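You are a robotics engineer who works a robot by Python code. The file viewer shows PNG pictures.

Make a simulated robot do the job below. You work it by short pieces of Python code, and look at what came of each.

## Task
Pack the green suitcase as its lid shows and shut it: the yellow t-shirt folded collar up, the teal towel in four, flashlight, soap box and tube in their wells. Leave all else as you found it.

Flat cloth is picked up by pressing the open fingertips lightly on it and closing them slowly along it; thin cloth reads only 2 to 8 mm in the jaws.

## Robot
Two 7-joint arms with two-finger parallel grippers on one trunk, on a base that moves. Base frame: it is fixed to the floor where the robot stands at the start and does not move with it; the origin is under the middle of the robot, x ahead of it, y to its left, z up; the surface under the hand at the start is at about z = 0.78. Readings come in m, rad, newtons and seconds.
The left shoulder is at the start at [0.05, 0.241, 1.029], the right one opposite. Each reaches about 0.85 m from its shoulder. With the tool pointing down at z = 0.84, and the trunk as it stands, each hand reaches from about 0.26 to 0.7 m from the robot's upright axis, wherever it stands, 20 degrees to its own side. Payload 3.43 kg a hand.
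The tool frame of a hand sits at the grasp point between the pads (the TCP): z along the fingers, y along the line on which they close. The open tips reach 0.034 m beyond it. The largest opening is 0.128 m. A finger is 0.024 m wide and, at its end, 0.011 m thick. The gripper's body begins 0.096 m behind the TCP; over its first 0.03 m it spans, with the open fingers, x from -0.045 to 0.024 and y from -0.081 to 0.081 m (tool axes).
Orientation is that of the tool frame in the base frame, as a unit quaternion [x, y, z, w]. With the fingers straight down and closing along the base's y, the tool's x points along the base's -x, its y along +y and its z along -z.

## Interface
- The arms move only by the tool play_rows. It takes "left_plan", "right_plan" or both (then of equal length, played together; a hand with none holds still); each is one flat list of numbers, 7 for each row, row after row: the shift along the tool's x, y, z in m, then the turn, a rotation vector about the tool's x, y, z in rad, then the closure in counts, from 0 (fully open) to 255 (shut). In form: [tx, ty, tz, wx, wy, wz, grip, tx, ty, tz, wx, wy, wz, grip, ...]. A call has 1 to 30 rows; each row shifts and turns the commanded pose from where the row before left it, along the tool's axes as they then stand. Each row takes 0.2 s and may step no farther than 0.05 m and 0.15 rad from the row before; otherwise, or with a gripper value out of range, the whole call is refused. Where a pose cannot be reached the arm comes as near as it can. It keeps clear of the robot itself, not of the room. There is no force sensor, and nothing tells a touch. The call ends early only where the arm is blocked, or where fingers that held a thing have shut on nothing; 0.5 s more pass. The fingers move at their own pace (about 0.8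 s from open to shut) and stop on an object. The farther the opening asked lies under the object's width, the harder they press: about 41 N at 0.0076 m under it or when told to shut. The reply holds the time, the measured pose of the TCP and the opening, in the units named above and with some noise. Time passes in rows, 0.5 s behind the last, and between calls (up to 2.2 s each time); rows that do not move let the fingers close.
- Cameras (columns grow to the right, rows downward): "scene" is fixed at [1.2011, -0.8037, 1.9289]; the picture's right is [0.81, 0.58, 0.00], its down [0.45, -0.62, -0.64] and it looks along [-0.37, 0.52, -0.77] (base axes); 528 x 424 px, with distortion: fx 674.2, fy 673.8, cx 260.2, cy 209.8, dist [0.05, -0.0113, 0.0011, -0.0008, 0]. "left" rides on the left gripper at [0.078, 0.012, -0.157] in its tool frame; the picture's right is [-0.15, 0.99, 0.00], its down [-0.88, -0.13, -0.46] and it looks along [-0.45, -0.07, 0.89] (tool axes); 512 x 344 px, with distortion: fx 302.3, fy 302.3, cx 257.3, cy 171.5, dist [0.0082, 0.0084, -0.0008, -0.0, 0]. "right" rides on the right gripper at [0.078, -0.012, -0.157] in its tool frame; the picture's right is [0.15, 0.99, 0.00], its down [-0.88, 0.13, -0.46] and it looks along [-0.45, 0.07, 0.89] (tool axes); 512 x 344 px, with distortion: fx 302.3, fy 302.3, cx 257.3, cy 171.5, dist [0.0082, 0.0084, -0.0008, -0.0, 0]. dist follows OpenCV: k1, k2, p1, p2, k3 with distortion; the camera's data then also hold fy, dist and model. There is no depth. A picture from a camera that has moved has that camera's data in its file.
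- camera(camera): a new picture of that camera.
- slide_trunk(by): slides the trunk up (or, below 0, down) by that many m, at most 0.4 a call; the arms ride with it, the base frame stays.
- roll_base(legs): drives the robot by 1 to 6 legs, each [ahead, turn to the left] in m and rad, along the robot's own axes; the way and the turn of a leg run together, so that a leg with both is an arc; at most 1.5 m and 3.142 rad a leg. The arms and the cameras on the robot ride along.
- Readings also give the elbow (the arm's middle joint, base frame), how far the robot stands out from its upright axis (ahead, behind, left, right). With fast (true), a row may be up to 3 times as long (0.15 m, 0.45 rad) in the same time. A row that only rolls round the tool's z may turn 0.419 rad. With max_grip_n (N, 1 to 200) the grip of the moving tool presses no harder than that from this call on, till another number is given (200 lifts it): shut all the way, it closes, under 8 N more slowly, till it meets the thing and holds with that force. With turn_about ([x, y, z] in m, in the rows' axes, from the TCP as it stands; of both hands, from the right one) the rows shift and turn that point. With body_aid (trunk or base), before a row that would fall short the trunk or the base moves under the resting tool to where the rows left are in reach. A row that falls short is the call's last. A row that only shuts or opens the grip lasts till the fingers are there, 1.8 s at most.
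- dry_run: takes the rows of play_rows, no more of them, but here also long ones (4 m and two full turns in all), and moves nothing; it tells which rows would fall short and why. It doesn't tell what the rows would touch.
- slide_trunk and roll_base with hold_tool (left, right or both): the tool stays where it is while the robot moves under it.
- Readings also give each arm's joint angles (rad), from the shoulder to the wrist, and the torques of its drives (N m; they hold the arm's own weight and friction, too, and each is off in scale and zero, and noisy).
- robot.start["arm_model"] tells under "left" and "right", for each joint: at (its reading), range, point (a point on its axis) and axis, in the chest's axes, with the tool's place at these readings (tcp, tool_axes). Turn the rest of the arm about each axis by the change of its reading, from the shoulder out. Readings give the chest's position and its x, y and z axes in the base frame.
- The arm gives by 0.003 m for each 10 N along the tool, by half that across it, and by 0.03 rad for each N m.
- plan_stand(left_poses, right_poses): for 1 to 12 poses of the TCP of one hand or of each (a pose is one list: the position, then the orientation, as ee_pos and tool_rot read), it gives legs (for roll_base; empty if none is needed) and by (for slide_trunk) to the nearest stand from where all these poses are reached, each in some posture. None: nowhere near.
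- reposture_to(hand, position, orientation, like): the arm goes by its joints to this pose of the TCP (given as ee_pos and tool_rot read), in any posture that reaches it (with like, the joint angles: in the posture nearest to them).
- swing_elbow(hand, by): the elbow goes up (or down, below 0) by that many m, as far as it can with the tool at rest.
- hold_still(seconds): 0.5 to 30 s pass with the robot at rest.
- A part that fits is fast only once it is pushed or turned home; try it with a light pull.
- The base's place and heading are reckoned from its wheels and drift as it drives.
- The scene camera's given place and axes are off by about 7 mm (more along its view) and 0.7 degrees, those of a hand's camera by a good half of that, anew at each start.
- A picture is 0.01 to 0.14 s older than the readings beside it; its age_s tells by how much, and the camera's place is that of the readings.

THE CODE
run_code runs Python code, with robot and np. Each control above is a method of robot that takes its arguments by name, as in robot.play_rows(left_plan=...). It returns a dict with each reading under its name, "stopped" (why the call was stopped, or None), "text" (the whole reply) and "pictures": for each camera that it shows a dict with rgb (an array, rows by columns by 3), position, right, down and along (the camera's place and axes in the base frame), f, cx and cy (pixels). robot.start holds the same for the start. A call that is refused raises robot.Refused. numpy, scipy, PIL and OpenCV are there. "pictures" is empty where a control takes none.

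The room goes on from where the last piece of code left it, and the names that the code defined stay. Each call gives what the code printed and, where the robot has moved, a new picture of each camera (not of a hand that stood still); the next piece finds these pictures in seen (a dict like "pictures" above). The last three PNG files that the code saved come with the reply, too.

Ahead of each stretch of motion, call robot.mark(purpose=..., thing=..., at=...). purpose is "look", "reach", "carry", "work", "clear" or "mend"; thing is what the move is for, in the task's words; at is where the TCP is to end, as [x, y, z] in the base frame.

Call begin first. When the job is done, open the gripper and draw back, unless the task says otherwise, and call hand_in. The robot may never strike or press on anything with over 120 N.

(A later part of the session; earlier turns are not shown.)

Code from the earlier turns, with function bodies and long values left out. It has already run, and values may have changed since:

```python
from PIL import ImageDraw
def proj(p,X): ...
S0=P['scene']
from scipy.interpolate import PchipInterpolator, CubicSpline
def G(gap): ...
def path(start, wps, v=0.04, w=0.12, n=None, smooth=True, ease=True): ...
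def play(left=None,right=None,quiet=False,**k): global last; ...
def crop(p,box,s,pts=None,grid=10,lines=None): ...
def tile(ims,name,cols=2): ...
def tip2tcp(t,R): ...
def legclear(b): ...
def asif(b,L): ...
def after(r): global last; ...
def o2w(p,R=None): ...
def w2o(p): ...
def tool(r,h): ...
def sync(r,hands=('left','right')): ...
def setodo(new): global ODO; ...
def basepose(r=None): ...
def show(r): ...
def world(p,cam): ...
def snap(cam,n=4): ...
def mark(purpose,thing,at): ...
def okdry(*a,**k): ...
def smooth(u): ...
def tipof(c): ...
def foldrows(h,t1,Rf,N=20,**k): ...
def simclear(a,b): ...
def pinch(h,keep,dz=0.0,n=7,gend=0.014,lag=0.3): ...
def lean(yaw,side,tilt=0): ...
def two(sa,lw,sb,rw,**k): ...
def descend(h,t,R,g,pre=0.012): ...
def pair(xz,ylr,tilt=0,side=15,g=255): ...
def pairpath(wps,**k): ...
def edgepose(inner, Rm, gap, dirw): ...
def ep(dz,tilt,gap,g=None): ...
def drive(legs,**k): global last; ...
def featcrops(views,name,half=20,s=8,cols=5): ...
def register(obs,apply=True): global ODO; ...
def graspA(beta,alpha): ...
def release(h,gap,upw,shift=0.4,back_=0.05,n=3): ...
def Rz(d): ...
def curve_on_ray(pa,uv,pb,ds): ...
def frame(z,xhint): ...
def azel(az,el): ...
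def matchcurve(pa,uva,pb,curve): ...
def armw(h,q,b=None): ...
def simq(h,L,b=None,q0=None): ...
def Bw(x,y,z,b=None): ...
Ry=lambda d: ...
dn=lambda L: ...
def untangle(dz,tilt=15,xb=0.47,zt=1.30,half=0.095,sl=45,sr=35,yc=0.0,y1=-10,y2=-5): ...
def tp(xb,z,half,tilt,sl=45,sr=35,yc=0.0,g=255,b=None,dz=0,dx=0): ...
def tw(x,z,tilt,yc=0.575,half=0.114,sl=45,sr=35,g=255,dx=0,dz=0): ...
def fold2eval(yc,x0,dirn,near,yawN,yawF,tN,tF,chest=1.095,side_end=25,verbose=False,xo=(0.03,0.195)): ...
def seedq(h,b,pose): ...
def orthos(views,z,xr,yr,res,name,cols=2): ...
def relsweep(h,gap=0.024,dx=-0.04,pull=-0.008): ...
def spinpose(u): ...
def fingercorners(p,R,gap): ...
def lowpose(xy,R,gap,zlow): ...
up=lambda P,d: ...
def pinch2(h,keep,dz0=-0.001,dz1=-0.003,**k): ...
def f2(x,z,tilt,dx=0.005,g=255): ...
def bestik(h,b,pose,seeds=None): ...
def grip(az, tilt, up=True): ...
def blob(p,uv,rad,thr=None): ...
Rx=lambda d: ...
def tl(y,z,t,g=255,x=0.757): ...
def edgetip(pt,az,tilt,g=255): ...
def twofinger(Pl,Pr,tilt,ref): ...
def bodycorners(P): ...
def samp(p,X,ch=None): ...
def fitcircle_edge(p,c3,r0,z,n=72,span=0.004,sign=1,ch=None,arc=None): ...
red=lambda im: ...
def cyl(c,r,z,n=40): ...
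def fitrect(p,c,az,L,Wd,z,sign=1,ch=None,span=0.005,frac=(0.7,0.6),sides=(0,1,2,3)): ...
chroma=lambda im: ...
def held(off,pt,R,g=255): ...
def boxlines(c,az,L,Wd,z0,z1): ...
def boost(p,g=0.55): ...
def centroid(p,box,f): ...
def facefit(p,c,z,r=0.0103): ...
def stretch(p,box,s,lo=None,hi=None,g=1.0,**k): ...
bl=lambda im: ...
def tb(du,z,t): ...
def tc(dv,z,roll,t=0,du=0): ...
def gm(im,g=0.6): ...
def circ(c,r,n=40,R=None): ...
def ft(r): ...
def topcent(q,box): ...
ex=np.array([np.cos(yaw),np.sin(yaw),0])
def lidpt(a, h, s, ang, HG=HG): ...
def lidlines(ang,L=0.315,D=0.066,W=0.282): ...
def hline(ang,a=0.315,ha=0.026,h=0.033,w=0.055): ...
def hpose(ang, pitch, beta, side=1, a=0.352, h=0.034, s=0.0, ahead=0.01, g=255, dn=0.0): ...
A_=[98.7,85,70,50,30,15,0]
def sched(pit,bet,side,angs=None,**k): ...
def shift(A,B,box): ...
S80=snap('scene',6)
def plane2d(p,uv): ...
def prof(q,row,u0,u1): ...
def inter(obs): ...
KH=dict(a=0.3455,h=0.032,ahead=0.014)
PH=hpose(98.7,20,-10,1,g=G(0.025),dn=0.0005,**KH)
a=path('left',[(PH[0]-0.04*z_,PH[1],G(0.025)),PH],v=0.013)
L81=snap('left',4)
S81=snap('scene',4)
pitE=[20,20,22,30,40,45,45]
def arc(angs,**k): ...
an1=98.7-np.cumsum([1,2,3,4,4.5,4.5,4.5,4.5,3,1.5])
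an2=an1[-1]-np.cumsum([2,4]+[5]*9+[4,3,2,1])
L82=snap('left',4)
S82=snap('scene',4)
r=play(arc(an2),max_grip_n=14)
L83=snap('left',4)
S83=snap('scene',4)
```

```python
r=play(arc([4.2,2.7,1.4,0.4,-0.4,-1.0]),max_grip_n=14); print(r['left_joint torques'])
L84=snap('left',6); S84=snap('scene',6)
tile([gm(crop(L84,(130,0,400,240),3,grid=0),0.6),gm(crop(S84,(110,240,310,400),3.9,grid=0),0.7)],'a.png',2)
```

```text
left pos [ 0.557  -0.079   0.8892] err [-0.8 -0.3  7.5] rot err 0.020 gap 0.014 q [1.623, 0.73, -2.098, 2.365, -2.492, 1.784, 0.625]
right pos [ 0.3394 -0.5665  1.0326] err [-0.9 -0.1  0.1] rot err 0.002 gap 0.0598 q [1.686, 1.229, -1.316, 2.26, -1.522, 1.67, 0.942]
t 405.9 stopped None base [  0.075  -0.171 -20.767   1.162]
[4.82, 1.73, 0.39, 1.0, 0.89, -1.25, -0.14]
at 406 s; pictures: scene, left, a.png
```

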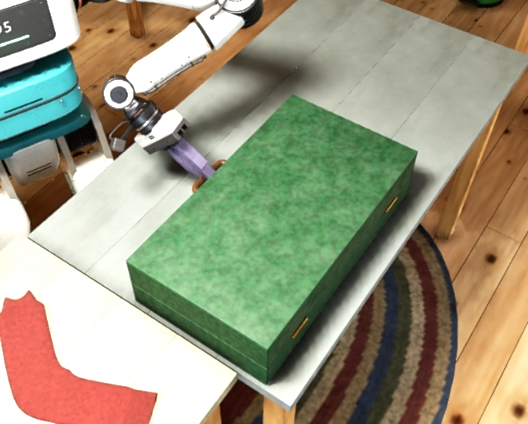

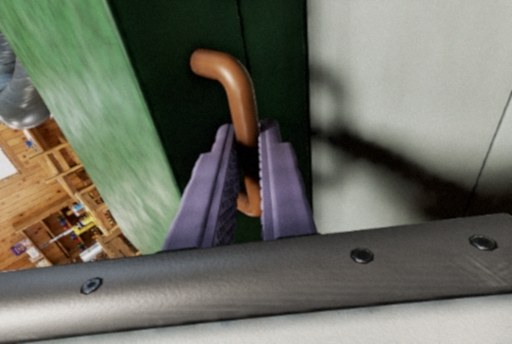

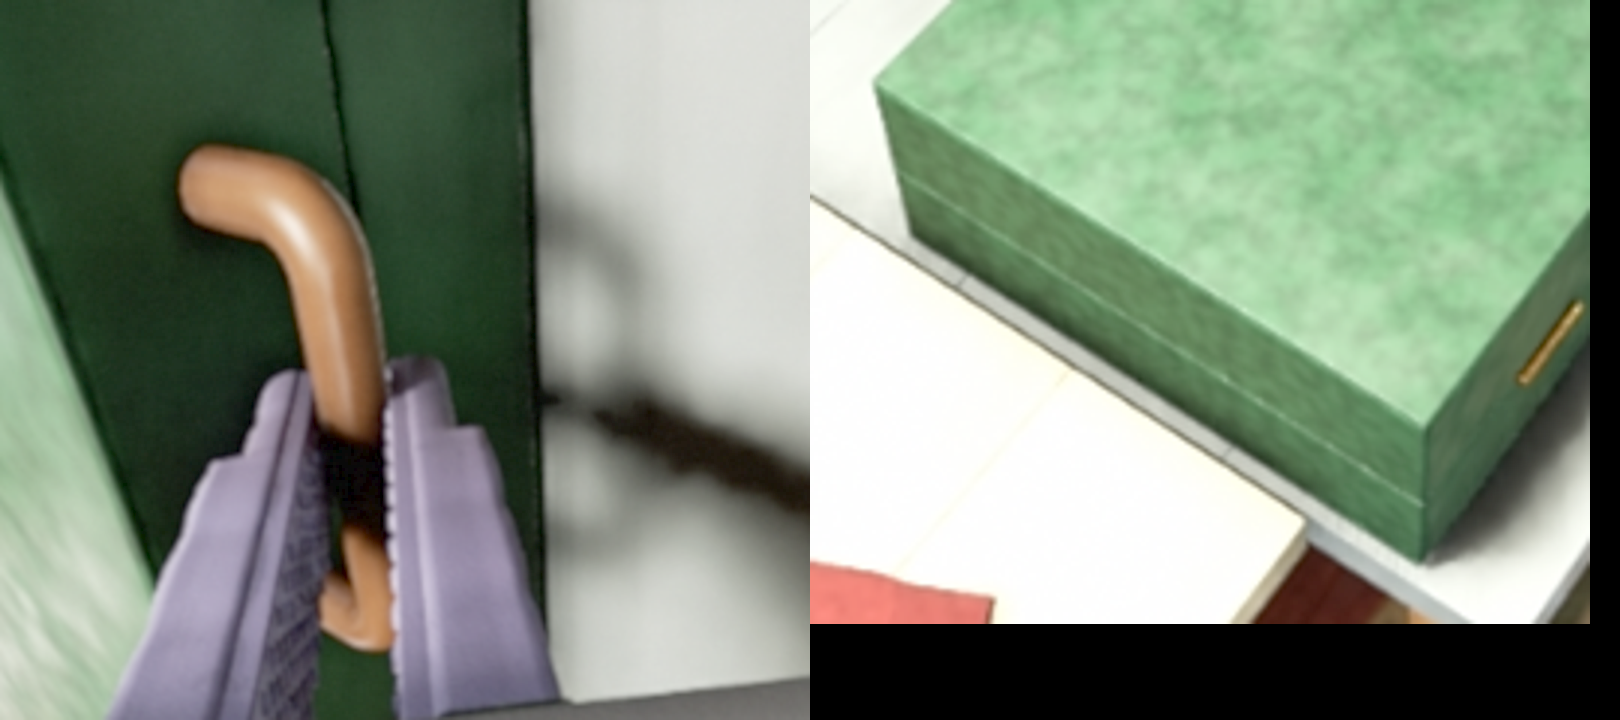

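```python
res=[]
for Y in (-0.225,0.075):
  H0=np.array([0.598,Y,0.83]); rs=[]
  for k,v in list(globals().items()):
    if isinstance(v,dict) and 'rgb' in v and k[0] in 'LRV':
        try:
            uv=proj(v,[H0])[0]; o=np.array(v['position']); d=(H0-o)@np.array(v['along'])
            dirn=(o-H0)/np.linalg.norm(o-H0)
            if d>0.1 and 20<uv[0]<492 and 15<uv[1]<(235 if k[0]!='V' else 235) and dirn[0]<-0.15: rs.append((round(-dirn[0]/d,2),k,uv.round().astype(int).tolist()))
        except Exception as e: pass
  rs.sort(reverse=True); print(Y,rs[:8]); res+=rs[:4]
ims=[]
for s_,k,(u_,v_) in res:
    im=gm(crop(globals()[k],(u_-45,v_-35,u_+45,v_+35),4.4,grid=0),0.7); ImageDraw.Draw(im).text((4,4),k,fill=(255,0,255)); ims.append(im)
tile(ims,'a.png',4)
```

```text
-0.225 [(np.float64(1.14), 'R47', [386, 182]), (np.float64(1.14), 'R46', [386, 182]), (np.float64(0.7), 'L30', [153, 78]), (np.float64(0.52), 'R30', [93, 62]), (np.float64(0.38), 'L9', [170, 27]), (np.float64(0.35), 'L14', [181, 109]), (np.float64(0.33), 'L15', [204, 99]), (np.float64(0.3), 'L10', [156, 197])]
0.075 [(np.float64(1.62), 'Lc', [250, 234]), (np.float64(1.51), 'L31', [105, 61]), (np.float64(1.27), 'L83', [302, 222]), (np.float64(0.92), 'L8', [199, 125]), (np.float64(0.73), 'L9', [156, 136]), (np.float64(0.67), 'R10', [265, 129]), (np.float64(0.61), 'R13', [207, 15]), (np.float64(0.61), 'R12', [208, 15])]
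at 406 s; pictures: a.png
```

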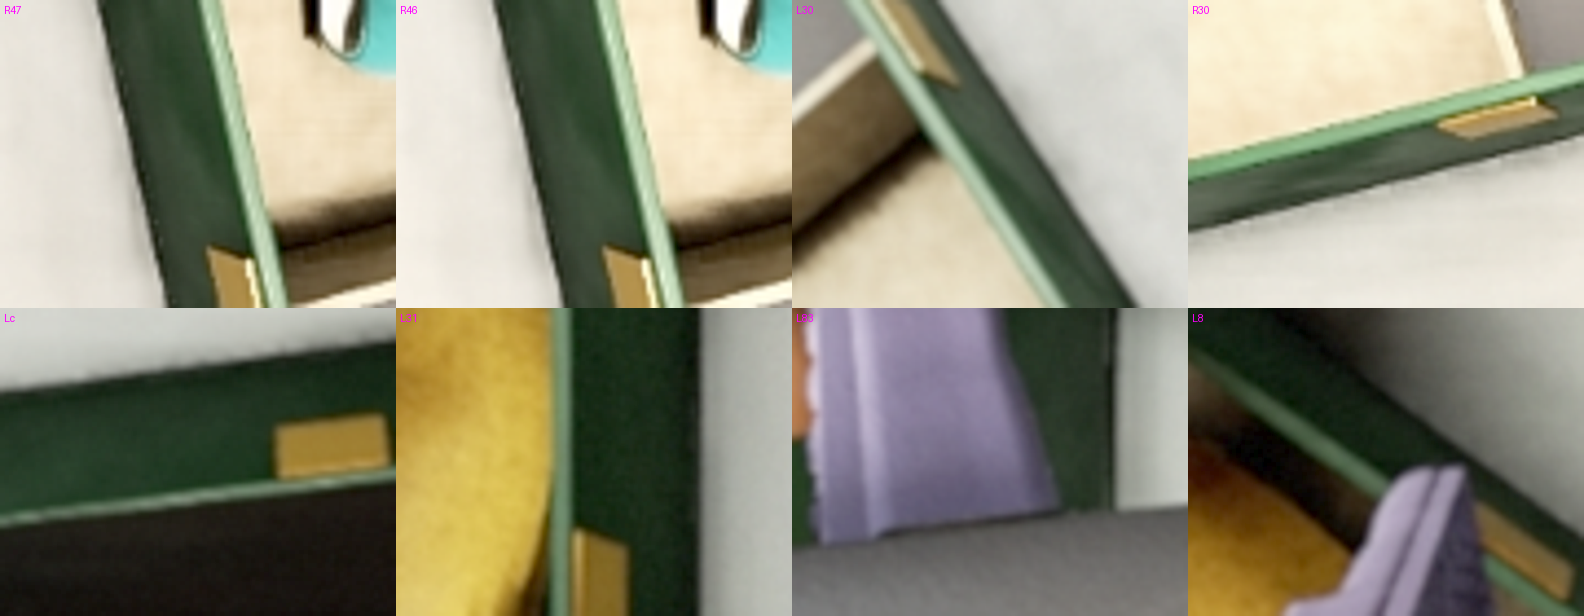

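```python
Pn=arc([0.0])[0]; z_=Pn[1].apply([0,0,1])
rel=[arc([-0.4])[0],Pn,(Pn[0],Pn[1],G(0.026))]
Pe=hpose(0,62,-10,1,**KH)
for end in [(0.49,-0.10,0.97),(0.48,-0.12,0.98),(0.47,-0.14,0.97)]:
    c=path(rel[-1],[(Pn[0]-0.032*z_,Pn[1],G(0.026)),(end,Pe[1],G(0.08))],v=0.025,w=0.1)
    Q=simq('left',rel+c); print(end,len(c),max(e for q,e in Q).round(4),Q[-1][0].round(2)); simclear(rel+c,None); okdry(rel+c,None)
    print(fingercorners(c[-1][0],c[-1][1],0.08).round(3).max(0),bodycorners(c[-1]).round(3).max(0))
```

```text
(0.49, -0.1, 0.97) 6 0.0001 [ 1.79  0.73 -1.73  2.43 -1.82  1.83  0.5 ]
model: ik err 0.000, arms 0.253, chest 0.073, min elbow 1.00
every row is in reach
[ 0.552 -0.082  0.966] [ 0.52  -0.072  1.124]
(0.48, -0.12, 0.98) 7 0.0001 [ 1.79  0.64 -1.68  2.4  -1.76  1.86  0.55]
model: ik err 0.000, arms 0.230, chest 0.073, min elbow 1.00
every row is in reach
[ 0.542 -0.102  0.976] [ 0.51  -0.092  1.134]
(0.47, -0.14, 0.97) 7 0.0001 [ 1.74  0.55 -1.67  2.36 -1.77  1.88  0.62]
model: ik err 0.000, arms 0.209, chest 0.072, min elbow 1.00
every row is in reach
[ 0.532 -0.122  0.966] [ 0.5   -0.112  1.124]
at 406 s; pictures: scene
```

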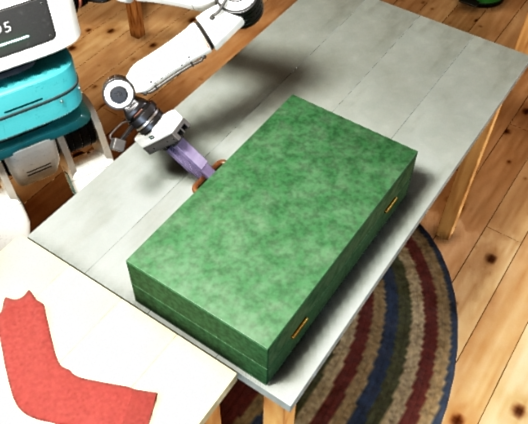

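```python
rel=[arc([-0.4])[0],Pn,(Pn[0],Pn[1],G(0.020))]
c=path(rel[-1],[(Pn[0]-0.032*z_,Pn[1],G(0.024)),((0.465,-0.115,1.0),Pe[1],G(0.09))],v=0.025,w=0.1)
print(okdry(rel+c,None)); simclear(rel+c,None)
mark('clear',"suitcase's lid handle",c[-1][0])
r=play(rel,quiet=True,max_grip_n=200); print(r['left_finger_gap'],r['stopped'])
if r['left_finger_gap']>0.0175 and not r['stopped']:
    r=play(c)
L85=snap('left',6); S85=snap('scene',6); R85=snap('right',4)
tile([gm(crop(L85,(0,0,512,344),3,grid=0),0.7)],'a.png',1)
tile([crop(S0,(0,0,528,424),1.5,grid=0),crop(S85,(0,0,528,424),1.5,grid=0)],'b.png',2)
print([shift(S84,S85,np.array(b_)) for b_ in [(122,255,150,305),(245,335,280,385),(280,88,310,110)]])
```

```text
every row is in reach
True
model: ik err 0.004, arms 0.228, chest 0.068, min elbow 1.00
0.0198 None
left pos [ 0.4636 -0.1149  1.0015] err [-1.4  0.1  1.5] rot err 0.005 gap 0.09 q [2.005, 0.609, -1.773, 2.436, -1.604, 1.761, 0.611]
right pos [ 0.3402 -0.5663  1.0325] err [-0.1 -0.   0. ] rot err 0.000 gap 0.0598 q [1.686, 1.229, -1.316, 2.26, -1.522, 1.672, 0.942]
t 409.4 stopped None base [  0.076  -0.171 -20.767   1.162]
[(array([ 0.01, -0.  ]), 1.0), (array([0.02, 0.  ]), 1.0), (array([ 0.19, -0.6 ]), 0.528)]
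at 409 s; pictures: scene, left, a.png, b.png
```

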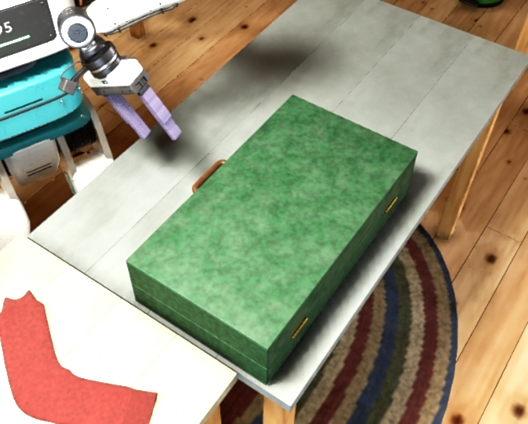

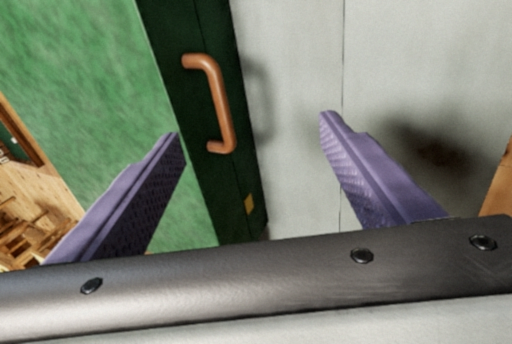

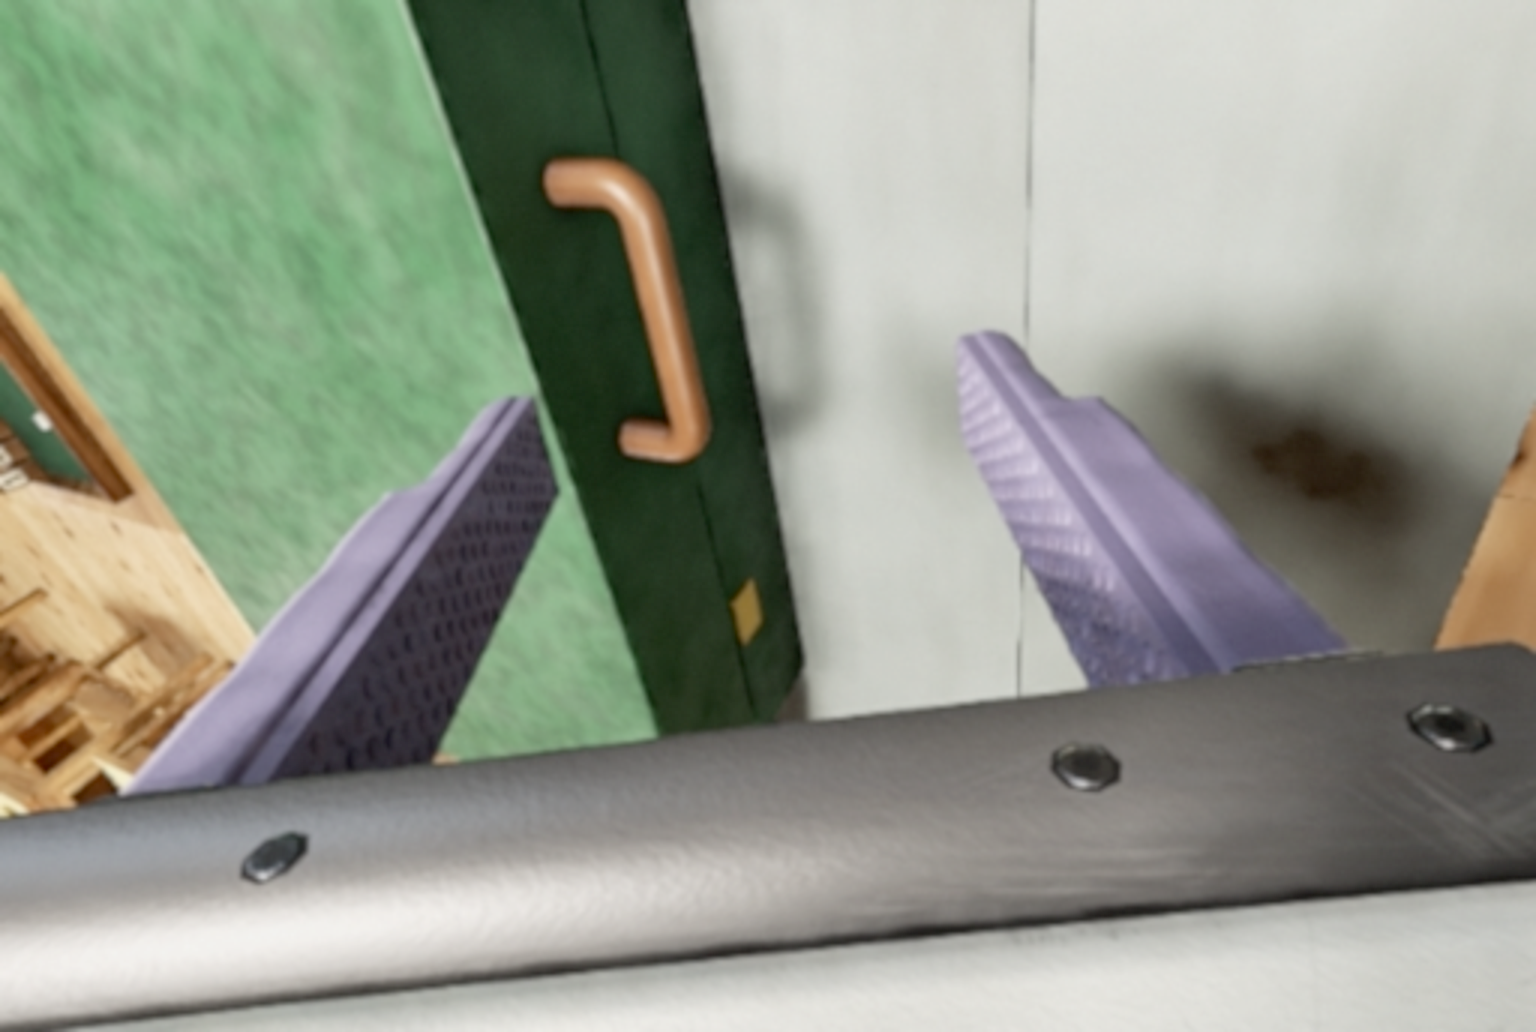

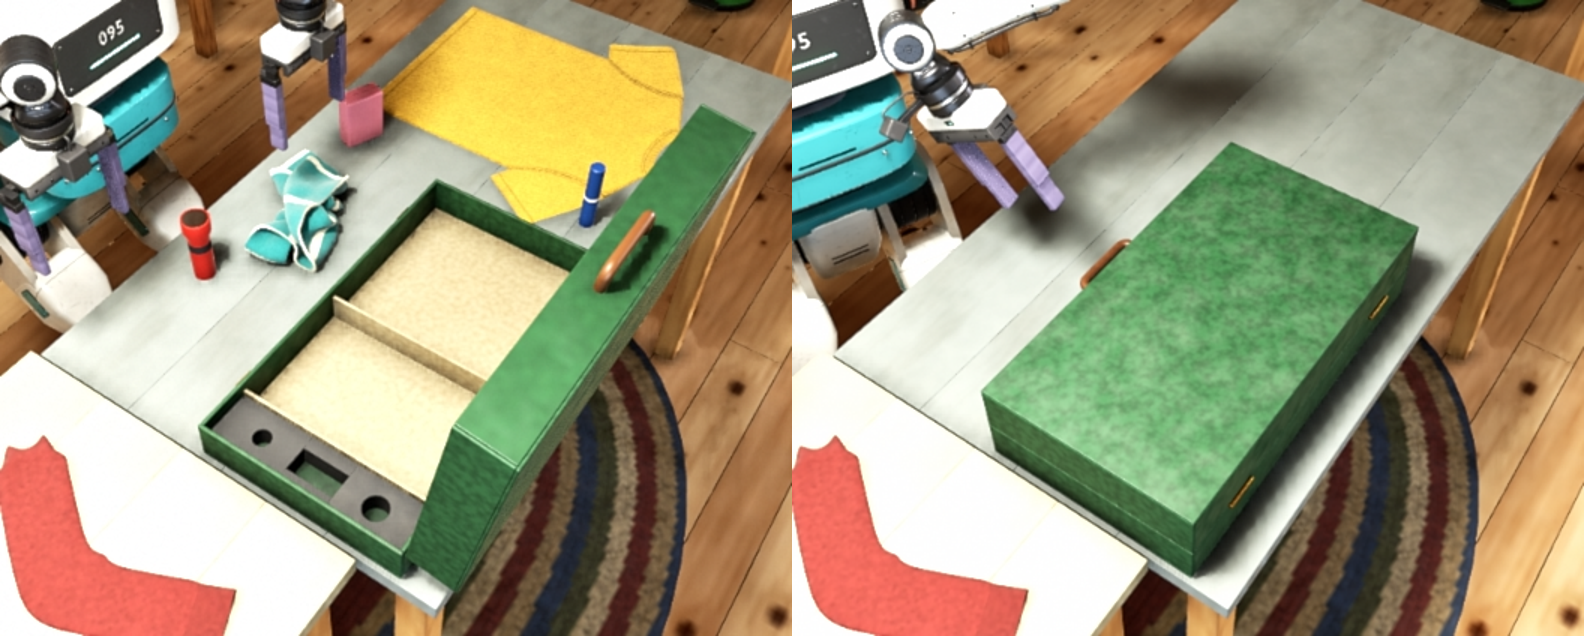

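Request:
hand_in()

```text
Handed in.
```

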